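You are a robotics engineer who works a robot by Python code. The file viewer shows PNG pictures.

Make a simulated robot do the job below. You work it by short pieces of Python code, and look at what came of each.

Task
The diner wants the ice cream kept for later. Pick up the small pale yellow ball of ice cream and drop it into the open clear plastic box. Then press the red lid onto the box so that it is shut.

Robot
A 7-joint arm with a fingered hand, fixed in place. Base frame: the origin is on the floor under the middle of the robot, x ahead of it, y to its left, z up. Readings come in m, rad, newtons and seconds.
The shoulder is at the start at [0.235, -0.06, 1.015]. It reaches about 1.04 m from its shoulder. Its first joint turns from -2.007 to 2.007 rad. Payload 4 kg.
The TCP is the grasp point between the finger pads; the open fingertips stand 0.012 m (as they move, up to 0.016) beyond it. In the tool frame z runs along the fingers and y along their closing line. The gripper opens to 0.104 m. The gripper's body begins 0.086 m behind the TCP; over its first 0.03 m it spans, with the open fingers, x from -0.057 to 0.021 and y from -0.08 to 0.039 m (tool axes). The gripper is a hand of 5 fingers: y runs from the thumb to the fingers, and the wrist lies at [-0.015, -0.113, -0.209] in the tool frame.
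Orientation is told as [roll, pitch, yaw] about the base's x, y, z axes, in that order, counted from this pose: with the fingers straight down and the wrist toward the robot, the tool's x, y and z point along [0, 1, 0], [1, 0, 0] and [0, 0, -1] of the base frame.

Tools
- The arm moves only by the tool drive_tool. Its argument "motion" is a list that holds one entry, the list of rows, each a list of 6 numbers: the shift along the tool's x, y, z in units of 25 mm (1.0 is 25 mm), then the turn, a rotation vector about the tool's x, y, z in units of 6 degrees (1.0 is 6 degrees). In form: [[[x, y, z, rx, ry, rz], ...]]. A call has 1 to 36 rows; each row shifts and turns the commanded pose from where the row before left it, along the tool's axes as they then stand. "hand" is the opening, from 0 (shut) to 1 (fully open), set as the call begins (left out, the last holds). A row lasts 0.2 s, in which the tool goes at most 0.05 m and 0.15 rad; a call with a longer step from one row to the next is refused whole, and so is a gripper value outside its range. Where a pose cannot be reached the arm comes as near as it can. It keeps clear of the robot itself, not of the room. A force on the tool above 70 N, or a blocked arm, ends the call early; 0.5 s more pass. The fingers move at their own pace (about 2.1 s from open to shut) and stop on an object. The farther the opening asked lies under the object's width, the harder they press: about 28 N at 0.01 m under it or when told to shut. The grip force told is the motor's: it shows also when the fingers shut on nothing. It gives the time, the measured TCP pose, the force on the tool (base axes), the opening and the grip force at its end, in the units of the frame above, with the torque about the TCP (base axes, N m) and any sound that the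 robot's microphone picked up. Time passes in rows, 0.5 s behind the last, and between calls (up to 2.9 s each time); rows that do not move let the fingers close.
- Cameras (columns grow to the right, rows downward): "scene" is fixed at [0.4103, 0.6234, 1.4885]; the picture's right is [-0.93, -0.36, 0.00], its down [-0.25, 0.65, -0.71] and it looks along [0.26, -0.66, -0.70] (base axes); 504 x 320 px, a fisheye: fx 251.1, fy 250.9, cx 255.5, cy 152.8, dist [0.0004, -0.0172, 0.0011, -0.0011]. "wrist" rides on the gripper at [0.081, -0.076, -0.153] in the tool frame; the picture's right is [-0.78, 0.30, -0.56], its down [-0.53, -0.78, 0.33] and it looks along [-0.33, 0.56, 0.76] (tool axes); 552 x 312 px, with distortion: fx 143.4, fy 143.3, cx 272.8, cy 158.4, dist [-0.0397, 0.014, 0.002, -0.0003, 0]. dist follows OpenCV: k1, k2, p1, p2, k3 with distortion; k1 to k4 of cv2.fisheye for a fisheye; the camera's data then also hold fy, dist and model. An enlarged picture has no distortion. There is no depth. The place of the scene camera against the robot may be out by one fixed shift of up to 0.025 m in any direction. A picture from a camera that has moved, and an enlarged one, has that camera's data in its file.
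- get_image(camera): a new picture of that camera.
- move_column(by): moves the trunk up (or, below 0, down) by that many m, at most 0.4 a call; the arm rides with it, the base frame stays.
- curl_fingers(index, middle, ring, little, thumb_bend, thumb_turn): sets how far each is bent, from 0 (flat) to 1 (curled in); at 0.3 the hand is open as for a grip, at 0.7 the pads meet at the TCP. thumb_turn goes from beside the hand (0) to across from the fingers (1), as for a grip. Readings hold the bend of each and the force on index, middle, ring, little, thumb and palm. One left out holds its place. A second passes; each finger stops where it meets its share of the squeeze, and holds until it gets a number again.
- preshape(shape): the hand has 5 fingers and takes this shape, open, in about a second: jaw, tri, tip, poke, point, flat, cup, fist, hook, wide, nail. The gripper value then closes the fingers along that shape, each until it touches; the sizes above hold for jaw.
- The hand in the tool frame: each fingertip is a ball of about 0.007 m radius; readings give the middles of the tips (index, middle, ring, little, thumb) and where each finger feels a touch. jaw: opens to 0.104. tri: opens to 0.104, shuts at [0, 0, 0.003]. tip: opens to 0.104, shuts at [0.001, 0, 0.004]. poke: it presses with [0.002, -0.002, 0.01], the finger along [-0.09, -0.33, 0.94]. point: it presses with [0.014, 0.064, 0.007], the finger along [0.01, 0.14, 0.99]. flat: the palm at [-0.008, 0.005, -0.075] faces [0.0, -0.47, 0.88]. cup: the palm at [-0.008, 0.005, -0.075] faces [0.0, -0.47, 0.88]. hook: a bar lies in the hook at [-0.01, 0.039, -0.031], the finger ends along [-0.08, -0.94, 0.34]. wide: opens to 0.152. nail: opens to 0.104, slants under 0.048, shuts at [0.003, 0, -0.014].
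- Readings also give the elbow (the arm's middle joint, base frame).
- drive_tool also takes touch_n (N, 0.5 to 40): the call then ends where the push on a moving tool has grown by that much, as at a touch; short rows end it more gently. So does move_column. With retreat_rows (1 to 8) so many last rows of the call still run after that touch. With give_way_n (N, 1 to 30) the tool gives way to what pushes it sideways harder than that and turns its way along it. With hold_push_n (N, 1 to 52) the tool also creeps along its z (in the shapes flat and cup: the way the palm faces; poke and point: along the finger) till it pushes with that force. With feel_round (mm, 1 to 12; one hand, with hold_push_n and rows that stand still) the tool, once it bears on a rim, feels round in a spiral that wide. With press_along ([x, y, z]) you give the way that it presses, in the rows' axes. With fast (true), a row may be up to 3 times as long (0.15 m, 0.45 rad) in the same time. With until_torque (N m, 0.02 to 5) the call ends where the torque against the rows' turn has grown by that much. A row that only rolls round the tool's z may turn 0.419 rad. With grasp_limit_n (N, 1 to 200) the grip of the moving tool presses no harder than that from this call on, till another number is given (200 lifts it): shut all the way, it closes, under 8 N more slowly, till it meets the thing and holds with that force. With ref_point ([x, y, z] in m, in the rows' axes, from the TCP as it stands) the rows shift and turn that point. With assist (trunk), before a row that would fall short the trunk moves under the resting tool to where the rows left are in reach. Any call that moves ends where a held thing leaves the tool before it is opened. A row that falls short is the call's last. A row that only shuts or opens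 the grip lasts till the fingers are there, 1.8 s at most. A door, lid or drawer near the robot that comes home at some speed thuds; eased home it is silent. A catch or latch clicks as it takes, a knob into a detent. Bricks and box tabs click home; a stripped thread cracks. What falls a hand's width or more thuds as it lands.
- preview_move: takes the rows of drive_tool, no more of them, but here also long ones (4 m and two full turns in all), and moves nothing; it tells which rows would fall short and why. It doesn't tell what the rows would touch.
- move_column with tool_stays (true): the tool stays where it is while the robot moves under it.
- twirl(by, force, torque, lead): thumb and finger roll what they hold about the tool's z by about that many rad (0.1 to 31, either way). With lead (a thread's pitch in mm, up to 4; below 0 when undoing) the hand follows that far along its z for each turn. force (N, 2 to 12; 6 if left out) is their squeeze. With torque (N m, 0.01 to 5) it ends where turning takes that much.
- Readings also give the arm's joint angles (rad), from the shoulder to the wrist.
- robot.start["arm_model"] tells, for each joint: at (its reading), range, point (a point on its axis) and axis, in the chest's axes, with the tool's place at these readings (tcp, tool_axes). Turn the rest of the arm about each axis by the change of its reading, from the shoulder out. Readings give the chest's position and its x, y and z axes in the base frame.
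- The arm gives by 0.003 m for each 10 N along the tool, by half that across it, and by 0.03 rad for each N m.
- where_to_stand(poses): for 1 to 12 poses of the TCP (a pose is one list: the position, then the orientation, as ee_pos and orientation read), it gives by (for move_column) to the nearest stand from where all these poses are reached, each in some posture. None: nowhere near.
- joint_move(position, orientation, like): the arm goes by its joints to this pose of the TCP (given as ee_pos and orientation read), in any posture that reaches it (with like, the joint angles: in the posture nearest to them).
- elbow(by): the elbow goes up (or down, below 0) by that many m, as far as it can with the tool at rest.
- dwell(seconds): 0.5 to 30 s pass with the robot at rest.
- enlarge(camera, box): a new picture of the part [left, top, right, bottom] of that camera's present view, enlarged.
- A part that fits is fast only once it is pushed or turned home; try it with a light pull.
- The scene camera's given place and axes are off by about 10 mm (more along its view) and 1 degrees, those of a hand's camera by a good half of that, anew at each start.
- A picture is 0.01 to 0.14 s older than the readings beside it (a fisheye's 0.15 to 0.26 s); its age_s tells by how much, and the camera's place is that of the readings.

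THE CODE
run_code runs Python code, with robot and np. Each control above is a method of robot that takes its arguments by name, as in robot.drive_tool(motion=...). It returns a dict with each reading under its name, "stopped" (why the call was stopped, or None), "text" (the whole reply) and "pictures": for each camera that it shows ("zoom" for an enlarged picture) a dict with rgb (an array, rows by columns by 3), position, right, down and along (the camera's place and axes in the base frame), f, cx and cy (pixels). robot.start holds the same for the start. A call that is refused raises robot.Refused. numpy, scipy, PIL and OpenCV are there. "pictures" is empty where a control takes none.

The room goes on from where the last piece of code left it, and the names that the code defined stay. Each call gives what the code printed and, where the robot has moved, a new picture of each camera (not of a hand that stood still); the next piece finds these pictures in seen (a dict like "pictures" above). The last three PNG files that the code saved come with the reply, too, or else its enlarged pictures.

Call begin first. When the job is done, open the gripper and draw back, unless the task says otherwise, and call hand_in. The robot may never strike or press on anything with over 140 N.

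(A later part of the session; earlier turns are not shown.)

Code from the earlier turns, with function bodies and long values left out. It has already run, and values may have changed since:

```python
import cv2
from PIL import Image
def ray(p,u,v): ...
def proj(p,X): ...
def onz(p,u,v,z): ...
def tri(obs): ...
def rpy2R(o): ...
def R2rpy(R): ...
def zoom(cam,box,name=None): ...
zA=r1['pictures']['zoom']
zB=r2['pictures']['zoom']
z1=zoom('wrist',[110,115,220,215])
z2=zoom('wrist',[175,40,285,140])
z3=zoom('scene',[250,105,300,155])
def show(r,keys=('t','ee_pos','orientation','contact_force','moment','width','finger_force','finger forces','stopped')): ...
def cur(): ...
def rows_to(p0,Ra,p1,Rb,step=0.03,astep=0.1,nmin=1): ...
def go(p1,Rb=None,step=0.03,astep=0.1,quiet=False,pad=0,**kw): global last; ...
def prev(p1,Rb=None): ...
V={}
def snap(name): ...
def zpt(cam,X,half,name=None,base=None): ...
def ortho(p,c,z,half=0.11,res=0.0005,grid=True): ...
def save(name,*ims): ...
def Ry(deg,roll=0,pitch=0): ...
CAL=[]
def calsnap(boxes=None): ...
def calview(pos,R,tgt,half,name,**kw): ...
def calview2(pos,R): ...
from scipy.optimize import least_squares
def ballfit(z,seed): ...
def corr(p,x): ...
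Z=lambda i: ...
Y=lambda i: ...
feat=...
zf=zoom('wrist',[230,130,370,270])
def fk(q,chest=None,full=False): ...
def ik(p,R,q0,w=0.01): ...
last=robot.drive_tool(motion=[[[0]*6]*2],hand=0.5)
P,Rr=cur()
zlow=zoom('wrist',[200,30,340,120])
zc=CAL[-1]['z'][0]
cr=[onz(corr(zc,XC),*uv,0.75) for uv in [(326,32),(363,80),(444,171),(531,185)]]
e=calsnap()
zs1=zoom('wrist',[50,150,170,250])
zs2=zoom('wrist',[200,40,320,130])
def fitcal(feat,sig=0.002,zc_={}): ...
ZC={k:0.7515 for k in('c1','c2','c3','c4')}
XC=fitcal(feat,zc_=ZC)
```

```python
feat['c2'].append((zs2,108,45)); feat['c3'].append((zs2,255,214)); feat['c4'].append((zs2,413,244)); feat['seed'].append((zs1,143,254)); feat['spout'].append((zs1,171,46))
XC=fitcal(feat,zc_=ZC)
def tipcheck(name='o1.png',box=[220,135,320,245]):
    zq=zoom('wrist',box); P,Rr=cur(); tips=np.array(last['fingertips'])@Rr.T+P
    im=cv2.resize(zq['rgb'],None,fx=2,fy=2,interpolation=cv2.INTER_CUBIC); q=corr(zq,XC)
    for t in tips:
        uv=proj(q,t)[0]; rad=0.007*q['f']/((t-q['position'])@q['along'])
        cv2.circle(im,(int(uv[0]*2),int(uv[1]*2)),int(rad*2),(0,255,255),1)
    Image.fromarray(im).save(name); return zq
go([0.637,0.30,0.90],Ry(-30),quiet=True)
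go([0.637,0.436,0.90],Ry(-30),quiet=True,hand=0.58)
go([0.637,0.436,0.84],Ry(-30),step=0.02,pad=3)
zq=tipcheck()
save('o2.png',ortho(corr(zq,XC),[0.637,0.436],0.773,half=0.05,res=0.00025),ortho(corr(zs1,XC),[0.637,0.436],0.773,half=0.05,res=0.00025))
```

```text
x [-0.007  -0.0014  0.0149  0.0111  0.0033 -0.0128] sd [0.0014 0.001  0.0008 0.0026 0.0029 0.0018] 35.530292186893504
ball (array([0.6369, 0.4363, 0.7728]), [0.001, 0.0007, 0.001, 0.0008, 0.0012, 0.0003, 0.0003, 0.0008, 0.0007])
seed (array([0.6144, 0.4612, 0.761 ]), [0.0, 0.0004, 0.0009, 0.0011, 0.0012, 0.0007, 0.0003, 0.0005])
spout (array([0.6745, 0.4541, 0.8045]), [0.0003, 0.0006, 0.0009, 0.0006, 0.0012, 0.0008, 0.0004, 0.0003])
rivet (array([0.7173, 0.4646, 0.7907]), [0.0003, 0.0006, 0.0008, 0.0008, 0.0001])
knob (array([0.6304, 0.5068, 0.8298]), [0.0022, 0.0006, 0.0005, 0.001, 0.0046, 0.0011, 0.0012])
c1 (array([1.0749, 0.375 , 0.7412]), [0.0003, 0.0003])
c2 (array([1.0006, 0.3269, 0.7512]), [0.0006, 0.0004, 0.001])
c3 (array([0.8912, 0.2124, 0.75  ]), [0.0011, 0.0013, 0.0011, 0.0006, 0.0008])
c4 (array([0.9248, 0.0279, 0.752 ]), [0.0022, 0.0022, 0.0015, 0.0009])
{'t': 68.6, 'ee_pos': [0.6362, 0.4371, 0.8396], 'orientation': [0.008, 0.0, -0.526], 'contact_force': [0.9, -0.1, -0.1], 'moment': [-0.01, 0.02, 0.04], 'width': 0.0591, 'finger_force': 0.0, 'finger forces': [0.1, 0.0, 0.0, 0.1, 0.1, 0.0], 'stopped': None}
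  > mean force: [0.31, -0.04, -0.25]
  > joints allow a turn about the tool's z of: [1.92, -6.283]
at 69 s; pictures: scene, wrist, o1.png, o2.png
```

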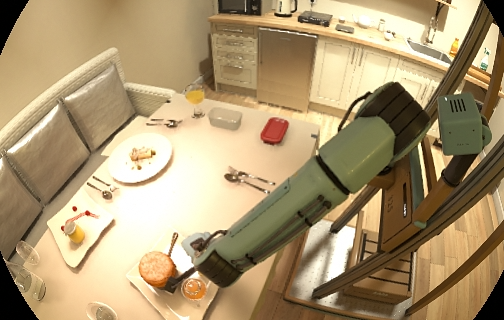

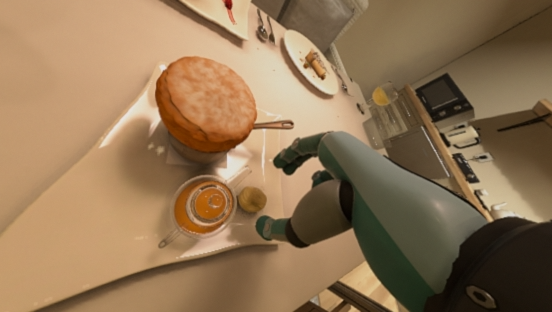

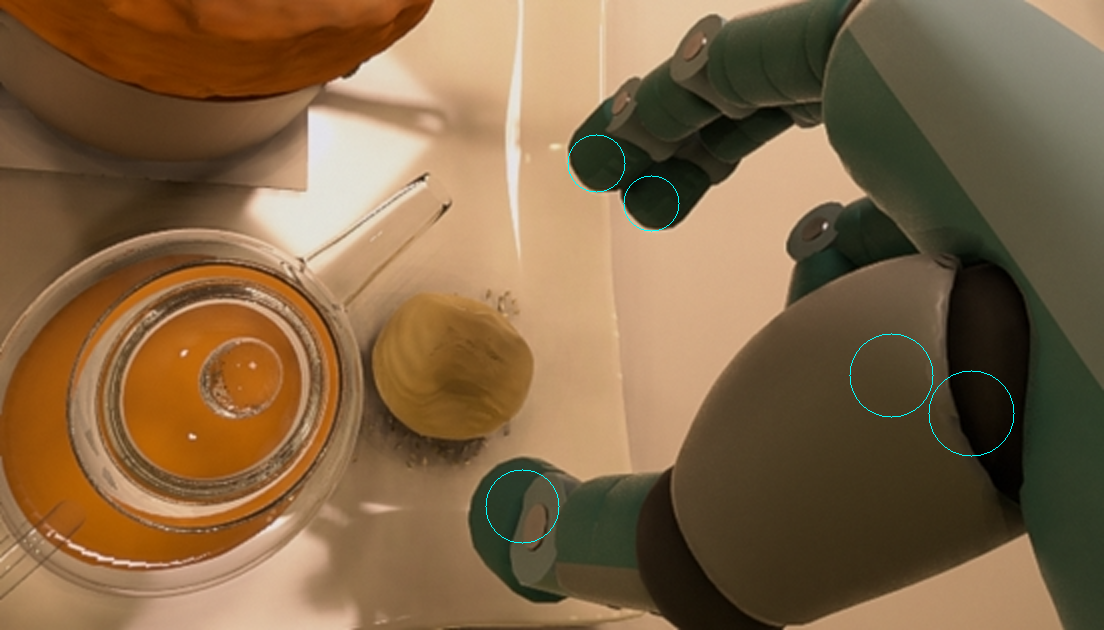

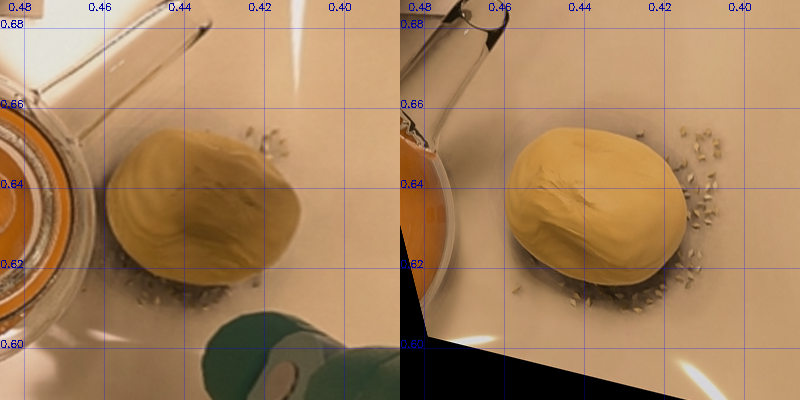

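```python
B=np.array([0.6358,0.4358,0.773])
go([B[0],B[1],0.795],Ry(-30),step=0.01,pad=1,touch_n=2,hand=0.54,quiet=True)
go([B[0],B[1],0.768],Ry(-30),step=0.0015,pad=2,touch_n=1.5)
zq=tipcheck()
```

```text
{'t': 75.2, 'ee_pos': [0.6359, 0.4357, 0.7729], 'orientation': [0.004, 0.001, -0.526], 'contact_force': [0.1, 0.5, -0.2], 'moment': [-0.01, 0.0, -0.03], 'width': 0.056, 'finger_force': 0.0, 'finger forces': [0.0, 0.0, 0.1, 0.0, 0.6, 0.1], 'stopped': "stopped in row 18: the force on the tool changed by as much as was asked; the commanded pose now lies on the row's line, as far along as the tool got"}
  > touch: [-, -, -, -, [-0.0058, -0.0389, 0.0111]]
  > joints allow a turn about the tool's z of: [1.92, -6.283]
  > stopped in row 18: the force on the tool changed by as much as was asked; the commanded pose now lies on the row's line, as far along as the tool got
at 75 s; pictures: scene, wrist, o1.png
```

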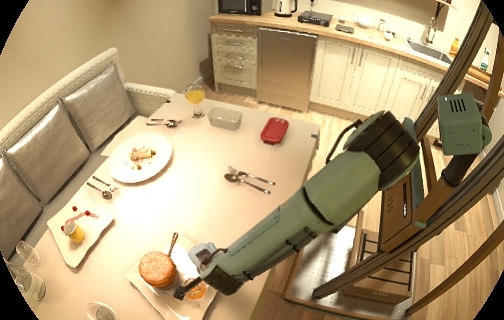

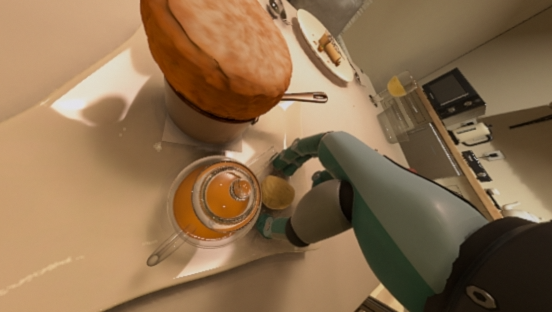

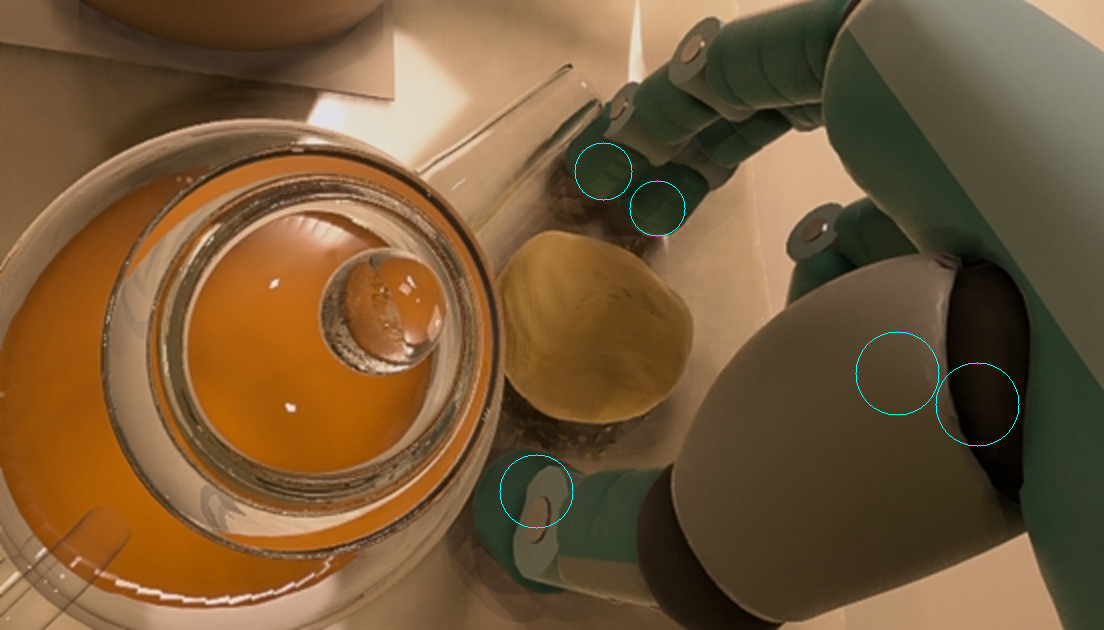

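```python
last=robot.drive_tool(motion=[[[0,0,-0.02,0,0,0]]+[[0]*6]*6],hand=0.27,grasp_limit_n=5); show(last); print(last['fingertips'])
zq=zoom('wrist',[235,150,315,235])
P,Rr=cur()
go(P+[0,-0.001,0.012],Ry(-30),step=0.002,pad=2); print(last['fingertips'])
zq=zoom('wrist',[235,150,315,235])
```

```text
{'t': 78.0, 'ee_pos': [0.6359, 0.4358, 0.7728], 'orientation': [0.004, -0.001, -0.526], 'contact_force': [-0.8, 0.0, 0.3], 'moment': [-0.02, 0.0, 0.02], 'width': 0.0257, 'finger_force': 0.4, 'finger forces': [0.1, 0.0, 0.0, 0.1, 0.0, 0.0], 'stopped': None}
  > mean force: [0.19, -0.13, 0.14]
  > joints allow a turn about the tool's z of: [1.92, -6.283]
[[0.0093, 0.0191, 0.0043], [-0.0087, 0.0199, 0.0045], [-0.025, -0.006, -0.0591], [-0.0359, -0.0089, -0.0649], [0.0004, -0.023, 0.0028]]
{'t': 80.2, 'ee_pos': [0.6374, 0.436, 0.7853], 'orientation': [0.001, 0.001, -0.518], 'contact_force': [-0.5, 0.9, -0.2], 'moment': [-0.03, 0.0, 0.02], 'width': 0.0254, 'finger_force': 0.8, 'finger forces': [0.1, 0.1, 0.0, 0.0, 0.0, 0.1], 'stopped': None}
  > mean force: [0.36, 0.34, -0.49]
  > joints allow a turn about the tool's z of: [1.92, -6.283]
[[0.0093, 0.0191, 0.0043], [-0.0087, 0.0199, 0.0045], [-0.0237, -0.0067, -0.0562], [-0.0377, -0.0078, -0.063], [0.0004, -0.023, 0.0028]]
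at 80 s; pictures: scene, wrist, 129_zoom.png, 131_zoom.png
```

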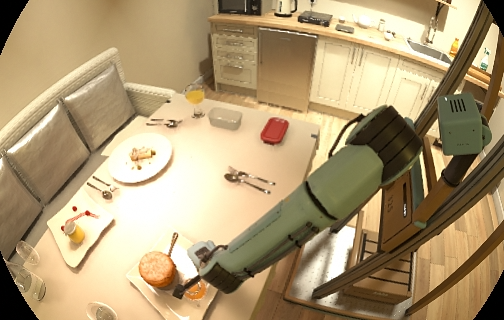

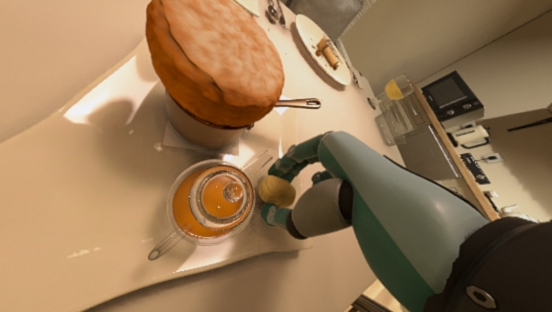

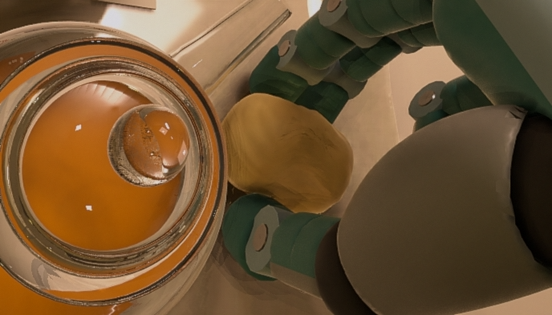

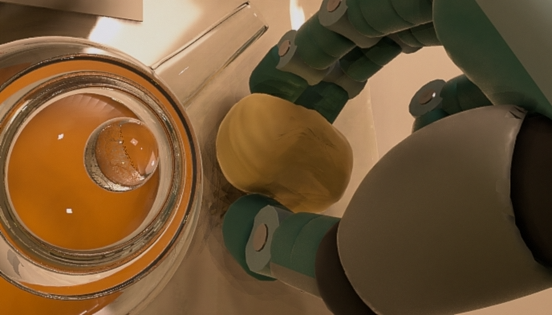

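```python
P,Rr=cur()
go(P+[0,-0.004,0.04],Ry(-30),step=0.006,quiet=True)
go([0.637,0.42,0.90],Ry(-30),step=0.012,pad=1)
zq=zoom('wrist',[235,150,315,235])
c=[0.89,-0.22]
save('o1.png',*[ortho(corr(p,XC),c,0.805) for p in (z2,V['a_box'],V['b_box2'])])
Image.fromarray(zq['rgb']).save('o2.png')
prev([0.88,-0.22,0.90],Ry(0))
```

```text
{'t': 84.2, 'ee_pos': [0.6362, 0.4199, 0.899], 'orientation': [-0.006, -0.006, -0.527], 'contact_force': [-0.2, 0.0, 0.1], 'moment': [-0.04, 0.02, 0.0], 'width': 0.0254, 'finger_force': 0.4, 'finger forces': [0.1, 0.0, 0.1, 0.1, 0.0, 0.0], 'stopped': None}
  > joints allow a turn about the tool's z of: [1.92, -4.887]
every row is in reach
fingertips at the last pose, as now bent (base frame): [[0.901, -0.21, 0.892], [0.902, -0.227, 0.892], [0.875, -0.243, 0.952], [0.874, -0.256, 0.959], [0.859, -0.219, 0.893]]
at 84 s; pictures: scene, wrist, o1.png, o2.png
```

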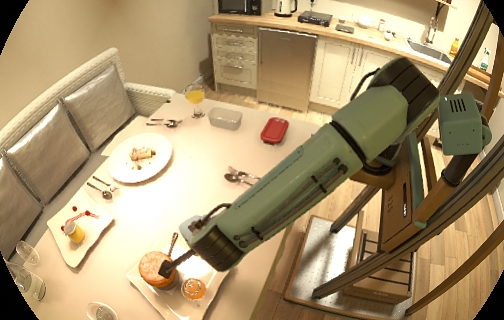

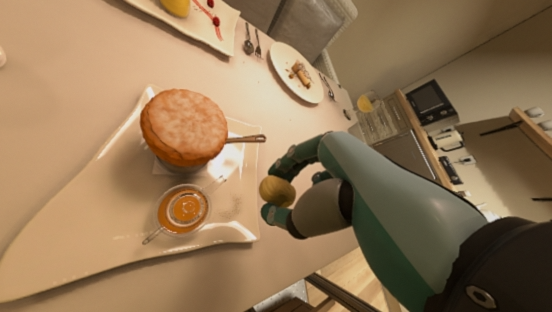

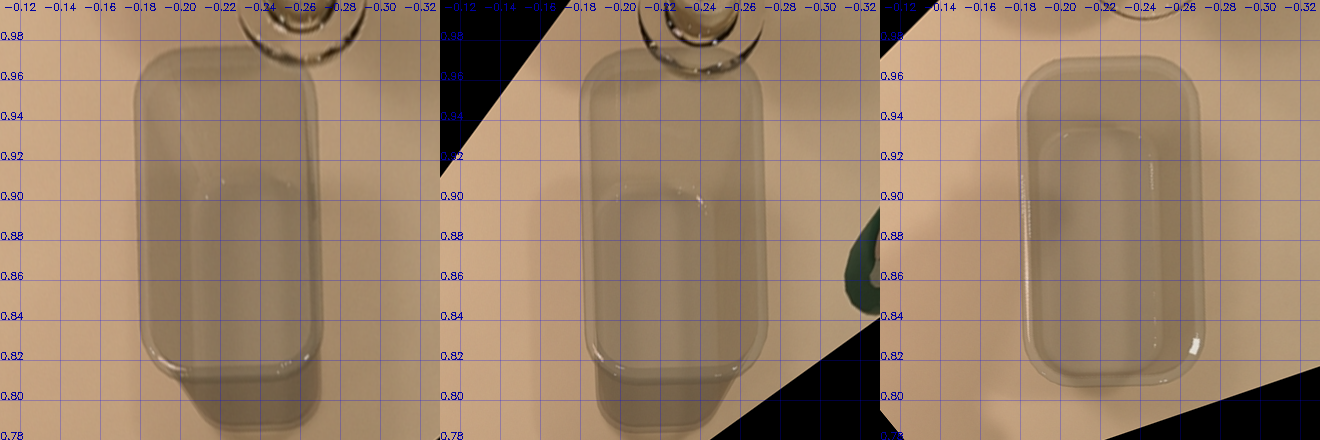

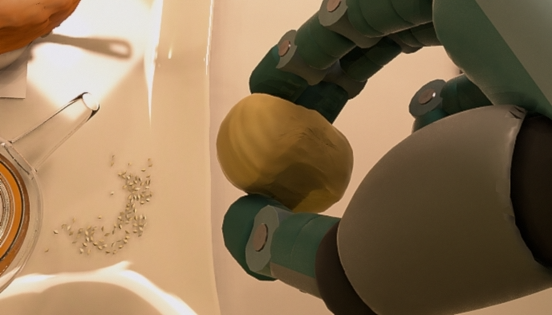

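```python
go([0.68,0.20,0.90],Ry(-20),step=0.02,quiet=True)
print(last['stopped'],last['width'])
if not last['stopped']:
    go([0.885,-0.224,0.89],Ry(0),step=0.022,pad=3)
print(last['joint angles'])
p=snap('g'); V['g_box']=zoom('wrist',[150,100,340,270])
```

```text
None 0.0254
{'t': 92.3, 'ee_pos': [0.8836, -0.226, 0.8878], 'orientation': [0.004, 0.002, -0.003], 'contact_force': [0.4, 0.4, -0.3], 'moment': [0.0, 0.01, -0.01], 'width': 0.0254, 'finger_force': 1.1, 'finger forces': [0.0, 0.0, 0.0, 0.1, 0.0, 0.1], 'stopped': None}
  > mean force: [0.07, 0.19, -0.17]
  > joints allow a turn about the tool's z of: [0.873, -5.585]
[0.049, 0.635, -0.379, 1.768, -1.852, -0.41, 1.724]
at 92 s; pictures: scene, wrist, 141_zoom.png
```

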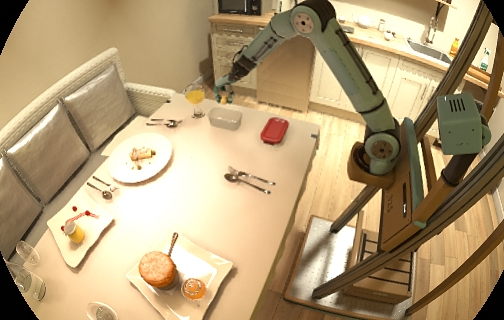

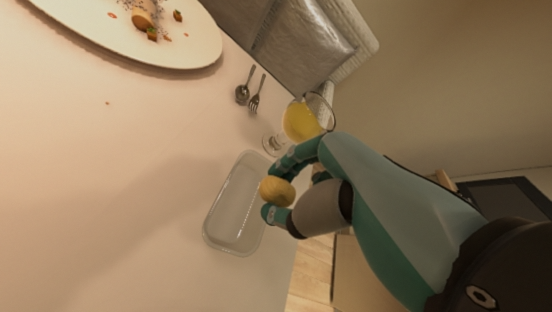

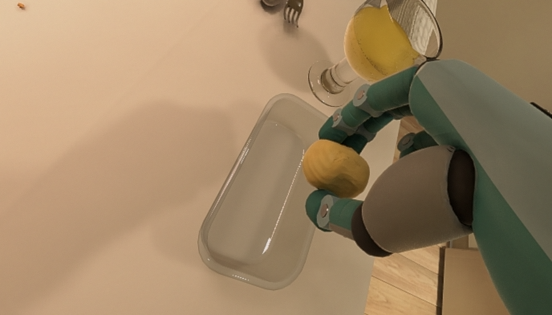

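```python
go([0.887,-0.2245,0.83],Ry(0),step=0.012,quiet=True,touch_n=2)
print(last['stopped'])
go([0.887,-0.2245,0.785],Ry(0),step=0.005,pad=2,touch_n=2)
zq=zoom('wrist',[190,110,350,280])
zq=zoom('scene',[195,80,255,140])
```

```text
None
{'t': 97.8, 'ee_pos': [0.8883, -0.2237, 0.7832], 'orientation': [-0.003, 0.001, -0.002], 'contact_force': [1.0, -0.4, -0.5], 'moment': [-0.04, -0.03, -0.01], 'width': 0.0254, 'finger_force': 0.9, 'finger forces': [0.0, 0.0, 0.0, 0.1, 0.0, 0.0], 'stopped': None}
  > mean force: [-0.28, -0.11, -0.59]
  > joints allow a turn about the tool's z of: [3.491, -5.585]
at 98 s; pictures: scene, wrist, 145_zoom.png, 146_zoom.png
```

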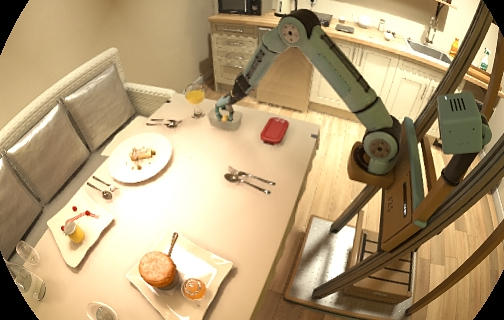

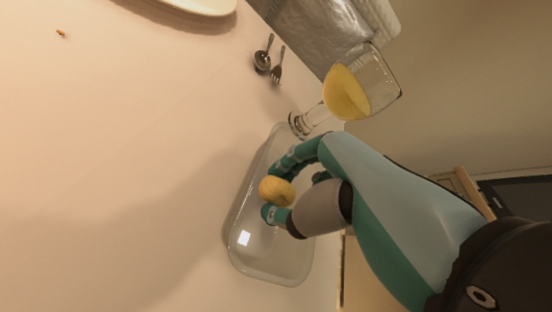

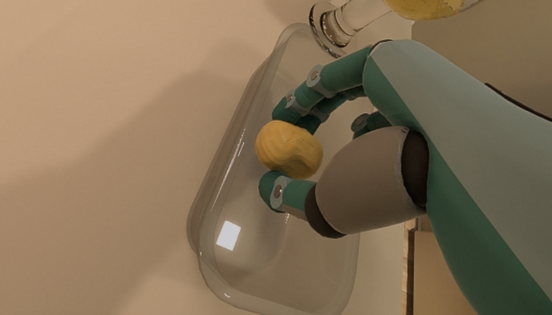

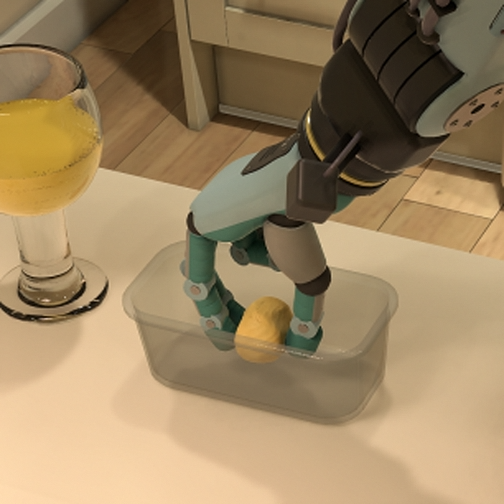

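```python
go([0.888,-0.2245,0.779],Ry(0),step=0.003,touch_n=2,quiet=True); print(last['stopped'])
last=robot.drive_tool(motion=[[[0]*6]*6],hand=0.58); show(last)
zq=zoom('wrist',[190,110,350,280])
go([0.888,-0.2245,0.84],Ry(0),step=0.01,quiet=True)
go([0.875,-0.235,0.92],Ry(0),step=0.02,pad=3)
V['h_box']=zoom('wrist',[165,125,305,255])
zq=zoom('scene',[195,80,255,140])
```

```text
None
{'t': 100.5, 'ee_pos': [0.8868, -0.2232, 0.7813], 'orientation': [-0.003, 0.0, 0.004], 'contact_force': [0.1, -0.5, -1.0], 'moment': [0.0, -0.01, 0.03], 'width': 0.0615, 'finger_force': 0.0, 'finger forces': [0.0, 0.1, 0.1, 0.0, 0.1, 0.0], 'stopped': None}
  > mean force: [-0.14, -0.04, -0.13]
  > joints allow a turn about the tool's z of: [3.491, -5.585]
{'t': 104.0, 'ee_pos': [0.8738, -0.2366, 0.9193], 'orientation': [-0.001, 0.001, 0.007], 'contact_force': [-0.4, -0.1, -0.2], 'moment': [-0.03, 0.0, -0.01], 'width': 0.0615, 'finger_force': 0.0, 'finger forces': [0.0, 0.0, 0.0, 0.0, 0.0, 0.0], 'stopped': None}
  > mean force: [-0.02, 0.16, 0.15]
  > joints allow a turn about the tool's z of: [0.873, -2.618]
at 104 s; pictures: scene, wrist, 150_zoom.png, 153_zoom.png, 154_zoom.png
```

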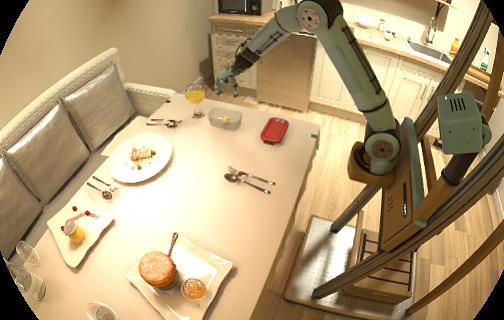

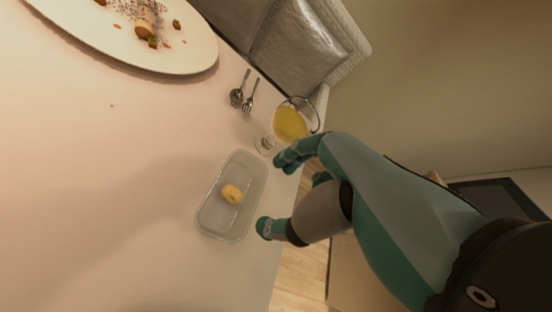

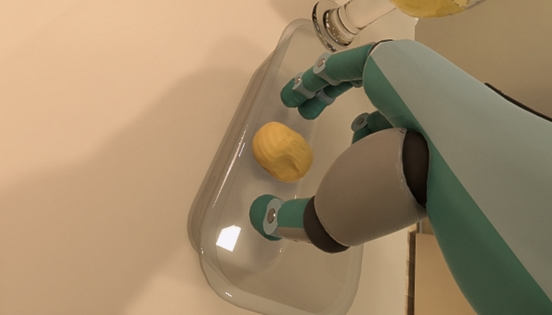

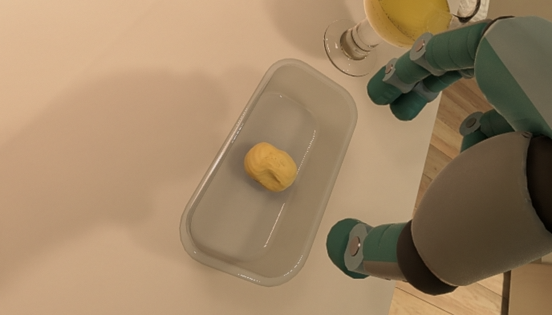

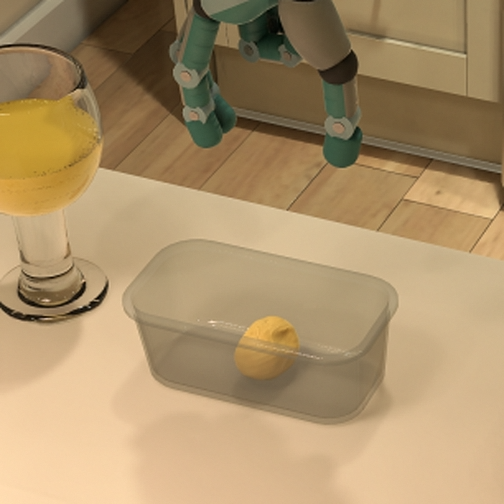

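```python
BX=np.array([0.889,-0.2255,0.807])
go([0.87,-0.225,0.95],Ry(0),quiet=True)
prev([0.889,-0.2255,0.95],Ry(90))
go([0.88,-0.225,0.95],Ry(45),quiet=True,pad=3); V['i_box']=zpt('wrist',BX,80)
go([0.889,-0.21,0.92],Ry(90),pad=3); V['j_box']=zpt('wrist',BX,90)
print(last['joint angles'])
c=[0.89,-0.225]
save('o1.png',*[ortho(corr(p,XC),c,0.807,half=0.1,res=0.0004) for p in (V['h_box'],V['i_box'],V['j_box'])])
```

```text
every row is in reach
fingertips at the last pose, as now bent (base frame): [[0.88, -0.188, 0.947], [0.897, -0.188, 0.947], [0.914, -0.232, 1.006], [0.926, -0.233, 1.013], [0.889, -0.263, 0.948]]
{'t': 110.1, 'ee_pos': [0.8895, -0.2084, 0.9198], 'orientation': [-0.002, 0.001, 1.571], 'contact_force': [-0.4, 0.0, -0.7], 'moment': [0.0, 0.01, -0.01], 'width': 0.0615, 'finger_force': 0.0, 'finger forces': [0.0, 0.0, 0.0, 0.0, 0.1, 0.1], 'stopped': None}
  > mean force: [-0.19, 0.16, 0.14]
  > joints allow a turn about the tool's z of: [2.443, -0.873]
[0.286, 0.908, -0.175, 1.093, -2.419, -1.485, 0.965]
at 110 s; pictures: scene, wrist, o1.png
```

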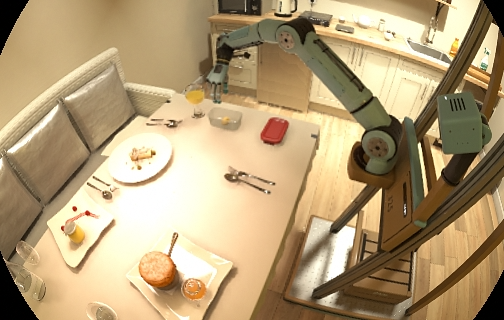

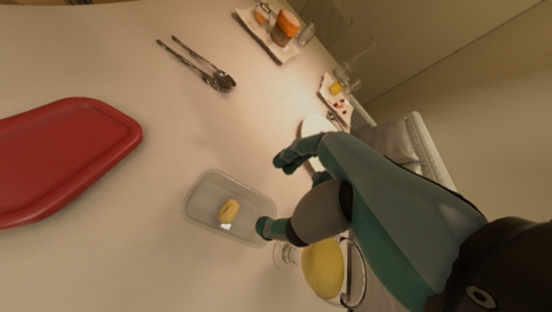

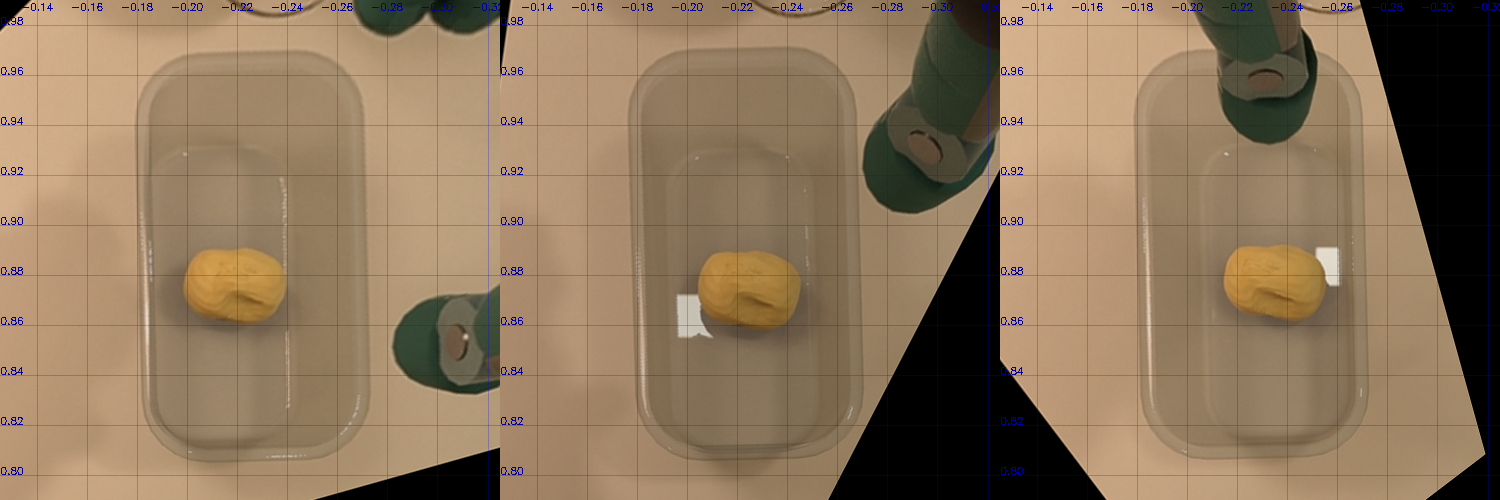

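```python
LD=np.array([0.645,-0.25,0.77])
go([0.78,-0.23,0.94],Ry(80),quiet=True)
go([0.66,-0.22,0.92],Ry(80),quiet=True,pad=3); V['k_lid']=zpt('wrist',LD,110); V['k_box']=None
go([0.66,-0.27,0.92],Ry(40),quiet=True,pad=3); V['l_lid']=zpt('wrist',LD,110)
last=robot.preshape(shape='wide'); print(last['fingertips'],last['width'])
go([0.645,-0.25,0.90],Ry(0),pad=3); V['m_lid']=zpt('wrist',LD,110)
print(last['joint angles'])
c=[0.645,-0.245]
save('o1.png',*[ortho(corr(p,XC),c,0.77,half=0.1,res=0.0004) for p in (V['k_lid'],V['l_lid'],V['m_lid'])])
save('o2.png',*[ortho(corr(p,XC),c,0.77,half=0.1,res=0.0004) for p in (z1,V['a_lid'])])
```

```text
[[0.0062, 0.0819, -0.0145], [-0.0113, 0.0806, -0.0115], [-0.0281, 0.079, -0.0127], [-0.0472, 0.0695, -0.0294], [-0.0009, -0.0832, -0.0143]] 0.1513
{'t': 118.1, 'ee_pos': [0.6461, -0.2507, 0.8994], 'orientation': [-0.001, 0.003, -0.002], 'contact_force': [-0.5, 0.0, 0.0], 'moment': [0.02, -0.01, -0.01], 'width': 0.1515, 'finger_force': 0.1, 'finger forces': [0.0, 0.1, 0.1, 0.0, 0.0, 0.0], 'stopped': None}
  > mean force: [0.0, 0.04, -0.45]
  > joints allow a turn about the tool's z of: [4.538, -5.411]
[0.323, 0.253, -0.309, 2.382, -1.464, -0.424, 0.977]
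at 118 s; pictures: scene, wrist, o1.png, o2.png
```

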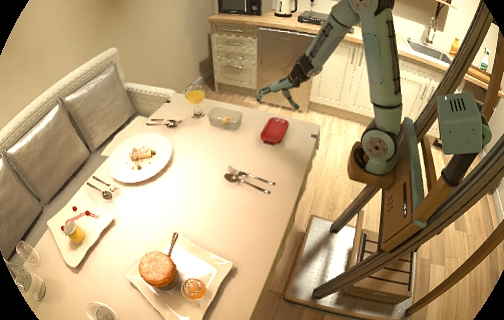

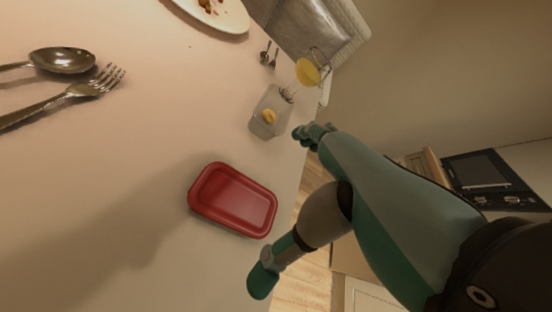

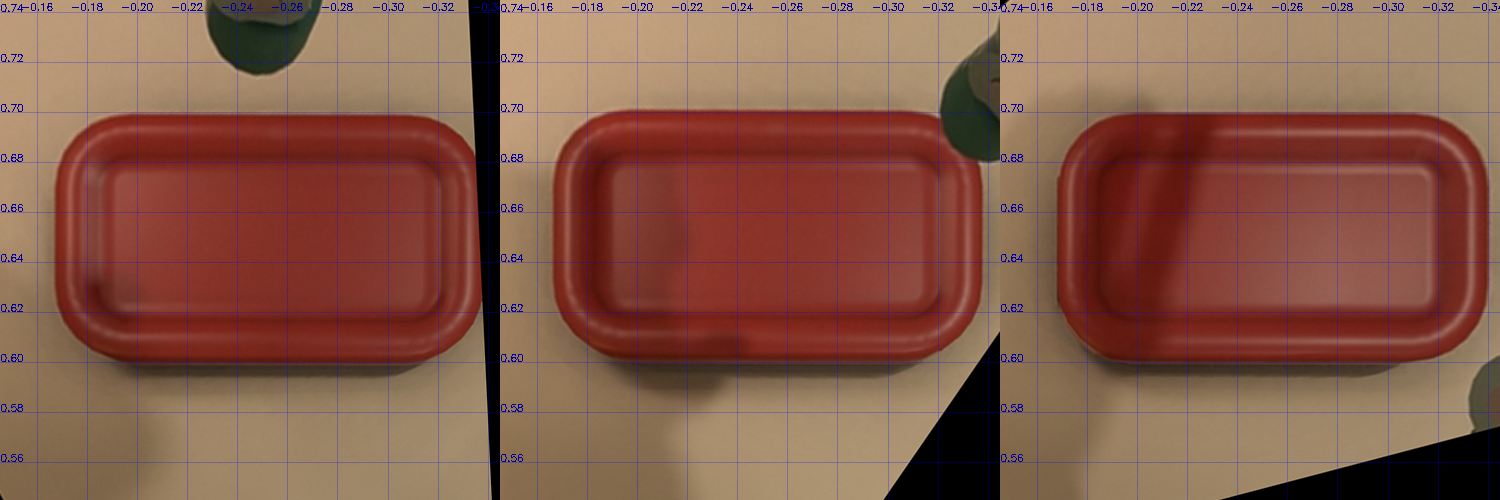

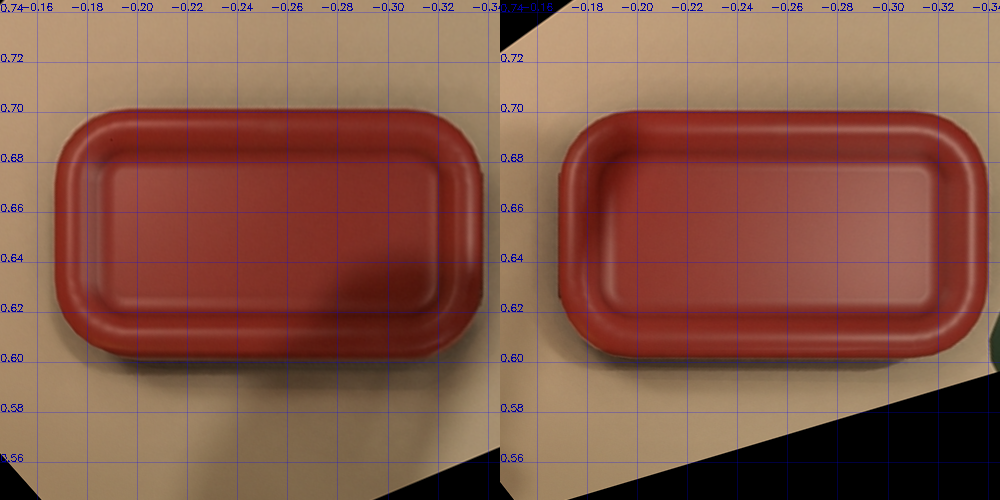

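```python
LD=np.array([0.650,-0.253,0.77])
last=robot.drive_tool(motion=[[[0]*6]*3],hand=0.80); print(last['fingertips'],last['width'])
go([0.650,-0.250,0.81],Ry(0),step=0.02,pad=2,quiet=True)
V['n_lid']=zpt('wrist',LD,120)
go([0.650,-0.250,0.767],Ry(0),step=0.004,pad=2,touch_n=2)
zq=tipcheck(box=[170,100,370,312])
zs=zoom('scene',[245,100,305,160])
save('o2.png',zs['rgb'],ortho(corr(V['n_lid'],XC),[0.65,-0.253],0.77,half=0.1008,res=0.0004))
```

```text
[[0.0061, 0.0667, -0.0018], [-0.0111, 0.0684, -0.0016], [-0.0271, 0.0673, -0.0046], [-0.0433, 0.0653, -0.0251], [0.0009, -0.0683, -0.003]] 0.1221
{'t': 124.4, 'ee_pos': [0.6499, -0.2492, 0.7674], 'orientation': [0.005, -0.006, 0.0], 'contact_force': [-0.5, 0.4, 0.1], 'moment': [0.02, -0.02, 0.01], 'width': 0.122, 'finger_force': 0.0, 'finger forces': [0.1, 0.0, 0.0, 0.1, 0.0, 0.0], 'stopped': None}
  > mean force: [-0.32, 0.18, -0.19]
  > joints allow a turn about the tool's z of: [4.538, -5.411]
at 124 s; pictures: scene, wrist, o1.png, o2.png
```

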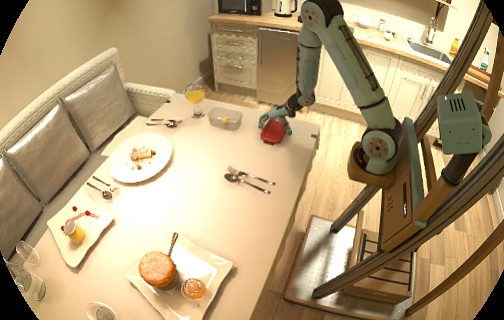

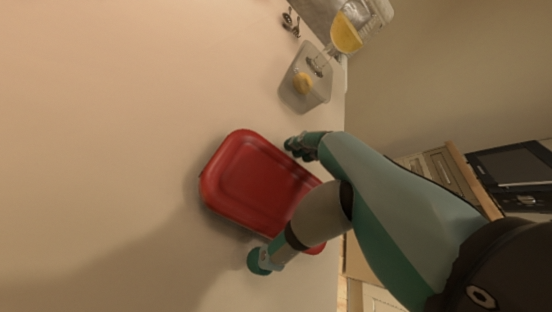

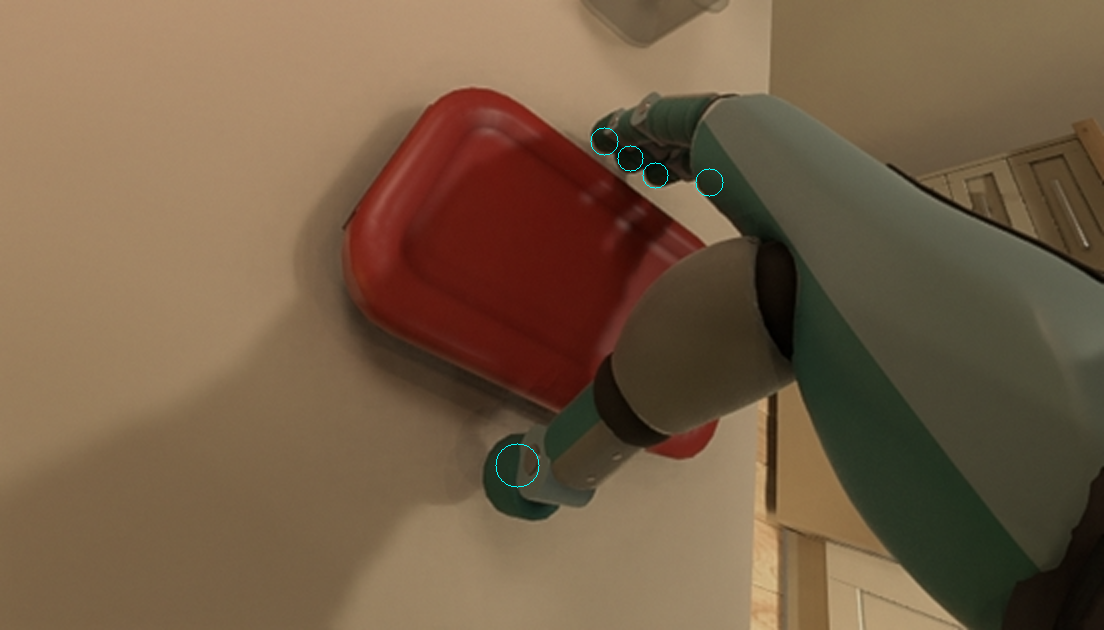

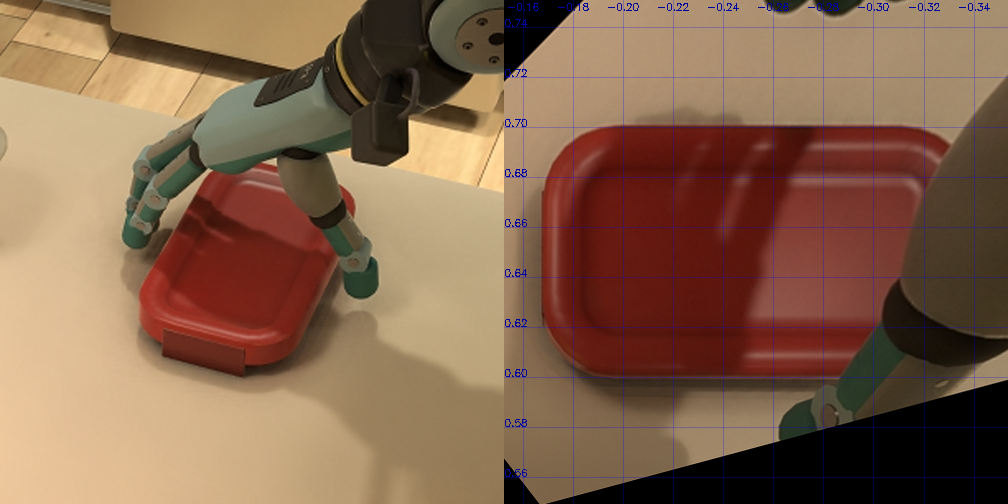

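```python
zs=zoom('scene',[258,126,284,152])
def hgt(p,b,t,z0=0.75):
    Xb=onz(p,*b,z0); o,d=ray(p,*t)
    k=((Xb-o)[:2]@d[:2])/(d[:2]@d[:2]); return Xb,o+k*d
print(hgt(z3,(163,357),(164,328)),hgt(z3,(245,375),(247,346)))
im=cv2.resize(z3['rgb'][260:400,120:340],None,fx=4.5,fy=4.5,interpolation=cv2.INTER_CUBIC); Image.fromarray(im).save('o1.png'); Image.fromarray(zs['rgb']).save('o2.png')
```

```text
(array([ 0.6705, -0.1423,  0.75  ]), array([ 0.6704, -0.1424,  0.7725])) (array([ 0.6212, -0.145 ,  0.75  ]), array([ 0.6213, -0.145 ,  0.7725]))
at 124 s; pictures: o1.png, o2.png
```

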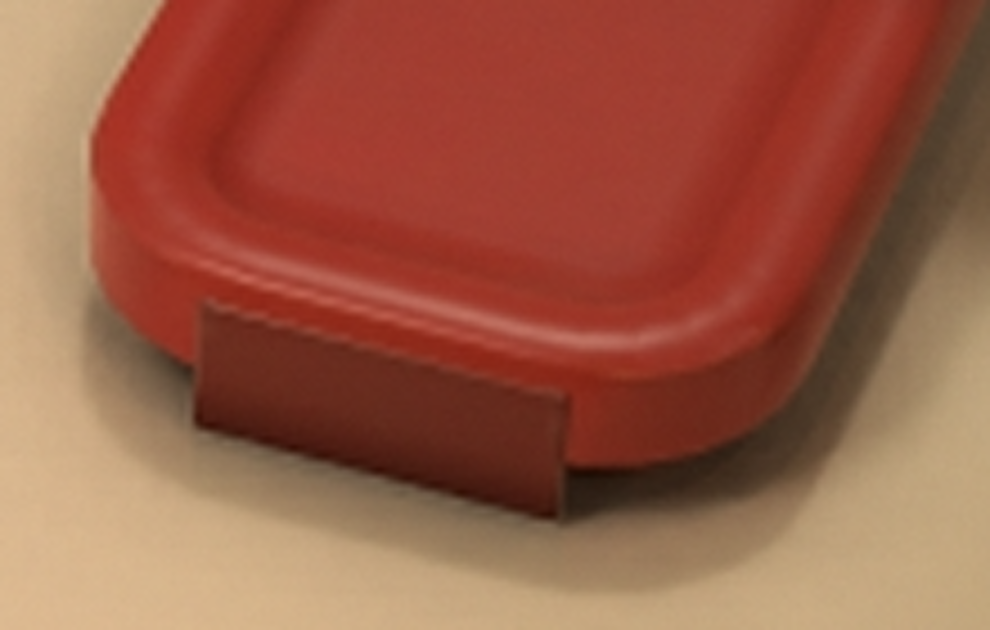

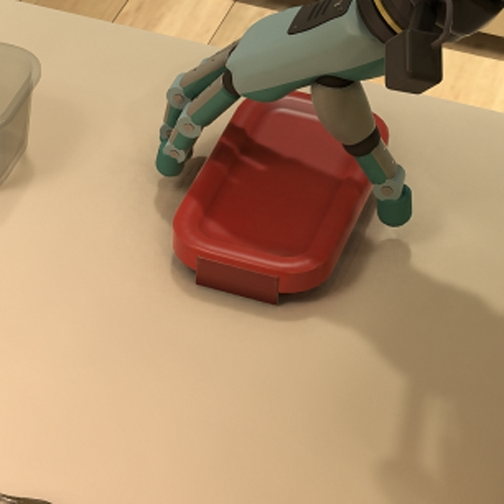

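```python
go([0.650,-0.250,0.7695],Ry(0),pad=2,quiet=True)
last=robot.drive_tool(motion=[[[0]*6]*8],hand=0.58,grasp_limit_n=14); print(last['text'])
zq=tipcheck(box=[170,100,370,312])
zs=zoom('scene',[245,100,305,160]); save('o2.png',zs['rgb'],ortho(corr(zq,XC),[0.65,-0.253],0.772,half=0.1008,res=0.0004))
```

```text
t: 127.7
ee_pos: [0.6498, -0.2507, 0.7697]
orientation: [-0.01, 0.002, 0.0]
contact_force: [-0.1, 0.1, 2.7]
mean force: [-0.08, 0.0, 1.55]
moment: [0.0, 0.08, 0.01]
width: 0.0943
finger_force: 13.8
shape: wide
bend: [0.35, 0.35, 0.35, 0.4, 0.32, 0.98]
finger forces: [7.7, 4.8, 2.1, 0.0, 14.9, 0.1]
fingertips: [[0.006, 0.0523, 0.0044], [-0.0106, 0.0527, 0.0037], [-0.0269, 0.0527, -0.0001], [-0.0432, 0.0473, -0.0135], [0.0003, -0.0575, 0.0017]]
touch: [[0.007, 0.0486, -0.0047], [-0.0112, 0.0472, 0.0038], [-0.0267, 0.0474, -0.0002], -, [0.0007, -0.0489, -0.0063]]
joint angles: [0.272, 0.621, -0.365, 2.407, -0.88, -0.672, 0.401]
elbow: [0.4972, -0.1492, 1.338]
joints allow a turn about the tool's z of: [4.538, -5.411]
trunk travel left (down, up): [-0.55, 0.36]
chest position: [0.2361, 0.0002, 1.0159]
chest axes: [[1.0, 0.0, -0.0009], [0.0, 1.0, 0.0005], [0.0009, -0.0005, 1.0]]
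at 128 s; pictures: scene, wrist, o1.png, o2.png
```

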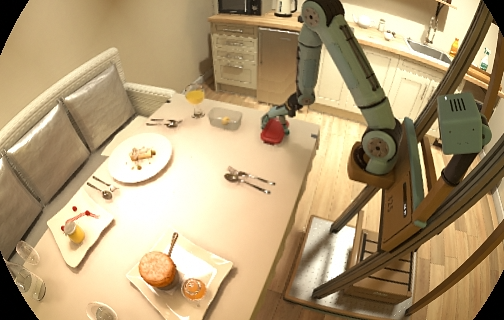

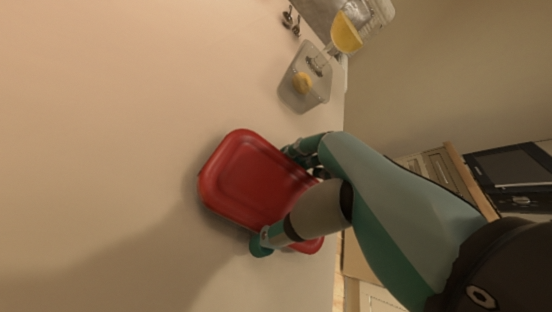

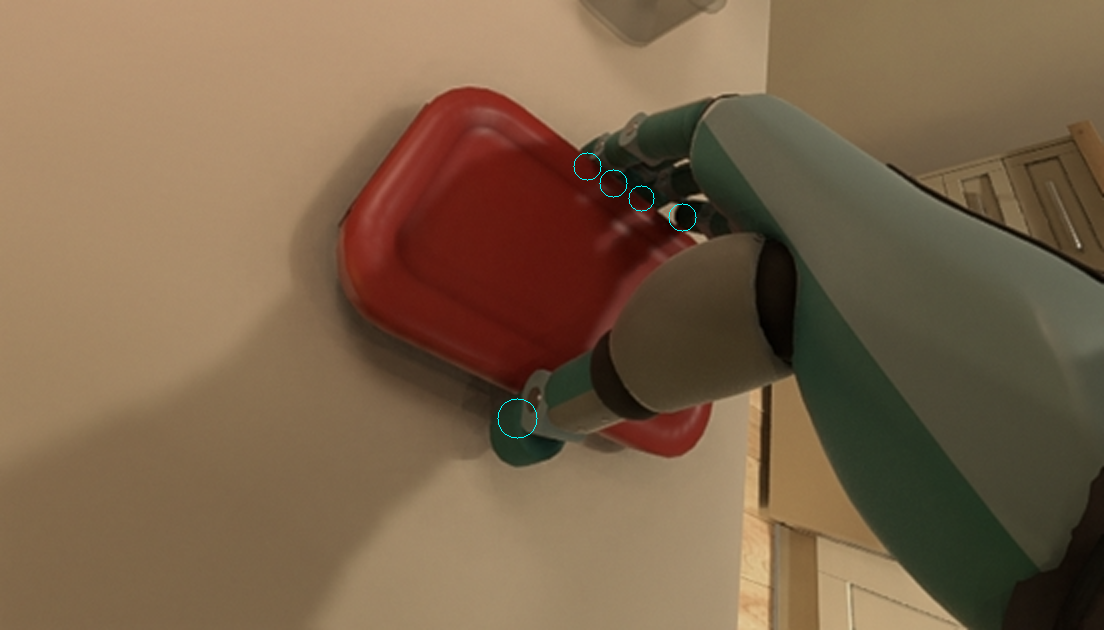

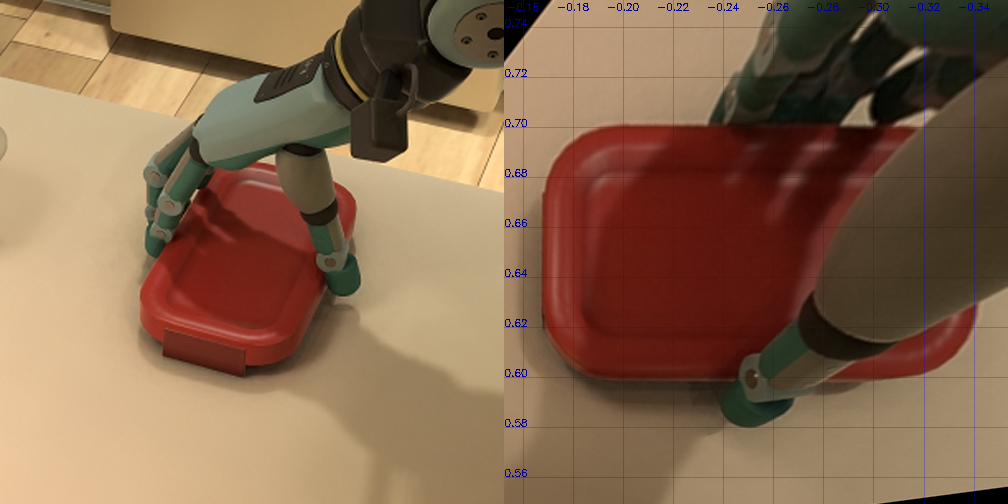

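```python
HB=[185,115,335,270]
ref=zoom('wrist',HB); Pg,Rg=cur(); print(Pg,R2rpy(Rg))
go([0.650,-0.250,0.79],Ry(0),step=0.004,quiet=True); print(last['stopped'])
go([0.650,-0.250,0.86],Ry(0),step=0.012,pad=3); print(last['text'].split('touch')[1].split('\n')[0])
now=zoom('wrist',HB)
def redmask(im):
    im=cv2.GaussianBlur(im,(0,0),0.8).astype(float); return (im[...,0]>1.9*im[...,1])&(im[...,0]>45)
def cmp(a,b,name='o1.png'):
    im=cv2.resize(b['rgb'],None,fx=2,fy=2,interpolation=cv2.INTER_CUBIC)
    cs,_=cv2.findContours(cv2.resize(redmask(a['rgb']).astype(np.uint8),None,fx=2,fy=2,interpolation=cv2.INTER_NEAREST),cv2.RETR_EXTERNAL,cv2.CHAIN_APPROX_NONE)
    cv2.drawContours(im,cs,-1,(0,255,255),1); Image.fromarray(im).save(name)
cmp(ref,now)
```

```text
[ 0.6498 -0.2507  0.7697] [-0.01   0.002 -0.   ]
None
{'t': 131.1, 'ee_pos': [0.6518, -0.2515, 0.8595], 'orientation': [0.003, -0.001, -0.002], 'contact_force': [0.0, 0.0, -0.3], 'moment': [-0.02, -0.01, 0.0], 'width': 0.0935, 'finger_force': 14.2, 'finger forces': [8.0, 4.9, 2.5, 0.0, 14.8, 0.0], 'stopped': None}
  > mean force: [-0.4, 0.0, -0.01]
  > touch: [[0.0074, 0.0475, -0.004], [-0.0106, 0.0487, 0.0041], [-0.027, 0.0489, -0.0004], -, [0.0004, -0.0493, -0.0054]]
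  > joints allow a turn about the tool's z of: [4.538, -5.411]
: [[0.0074, 0.0475, -0.004], [-0.0106, 0.0487, 0.0041], [-0.027, 0.0489, -0.0004], -, [0.0004, -0.0493, -0.0054]]
at 131 s; pictures: scene, wrist, o1.png
```

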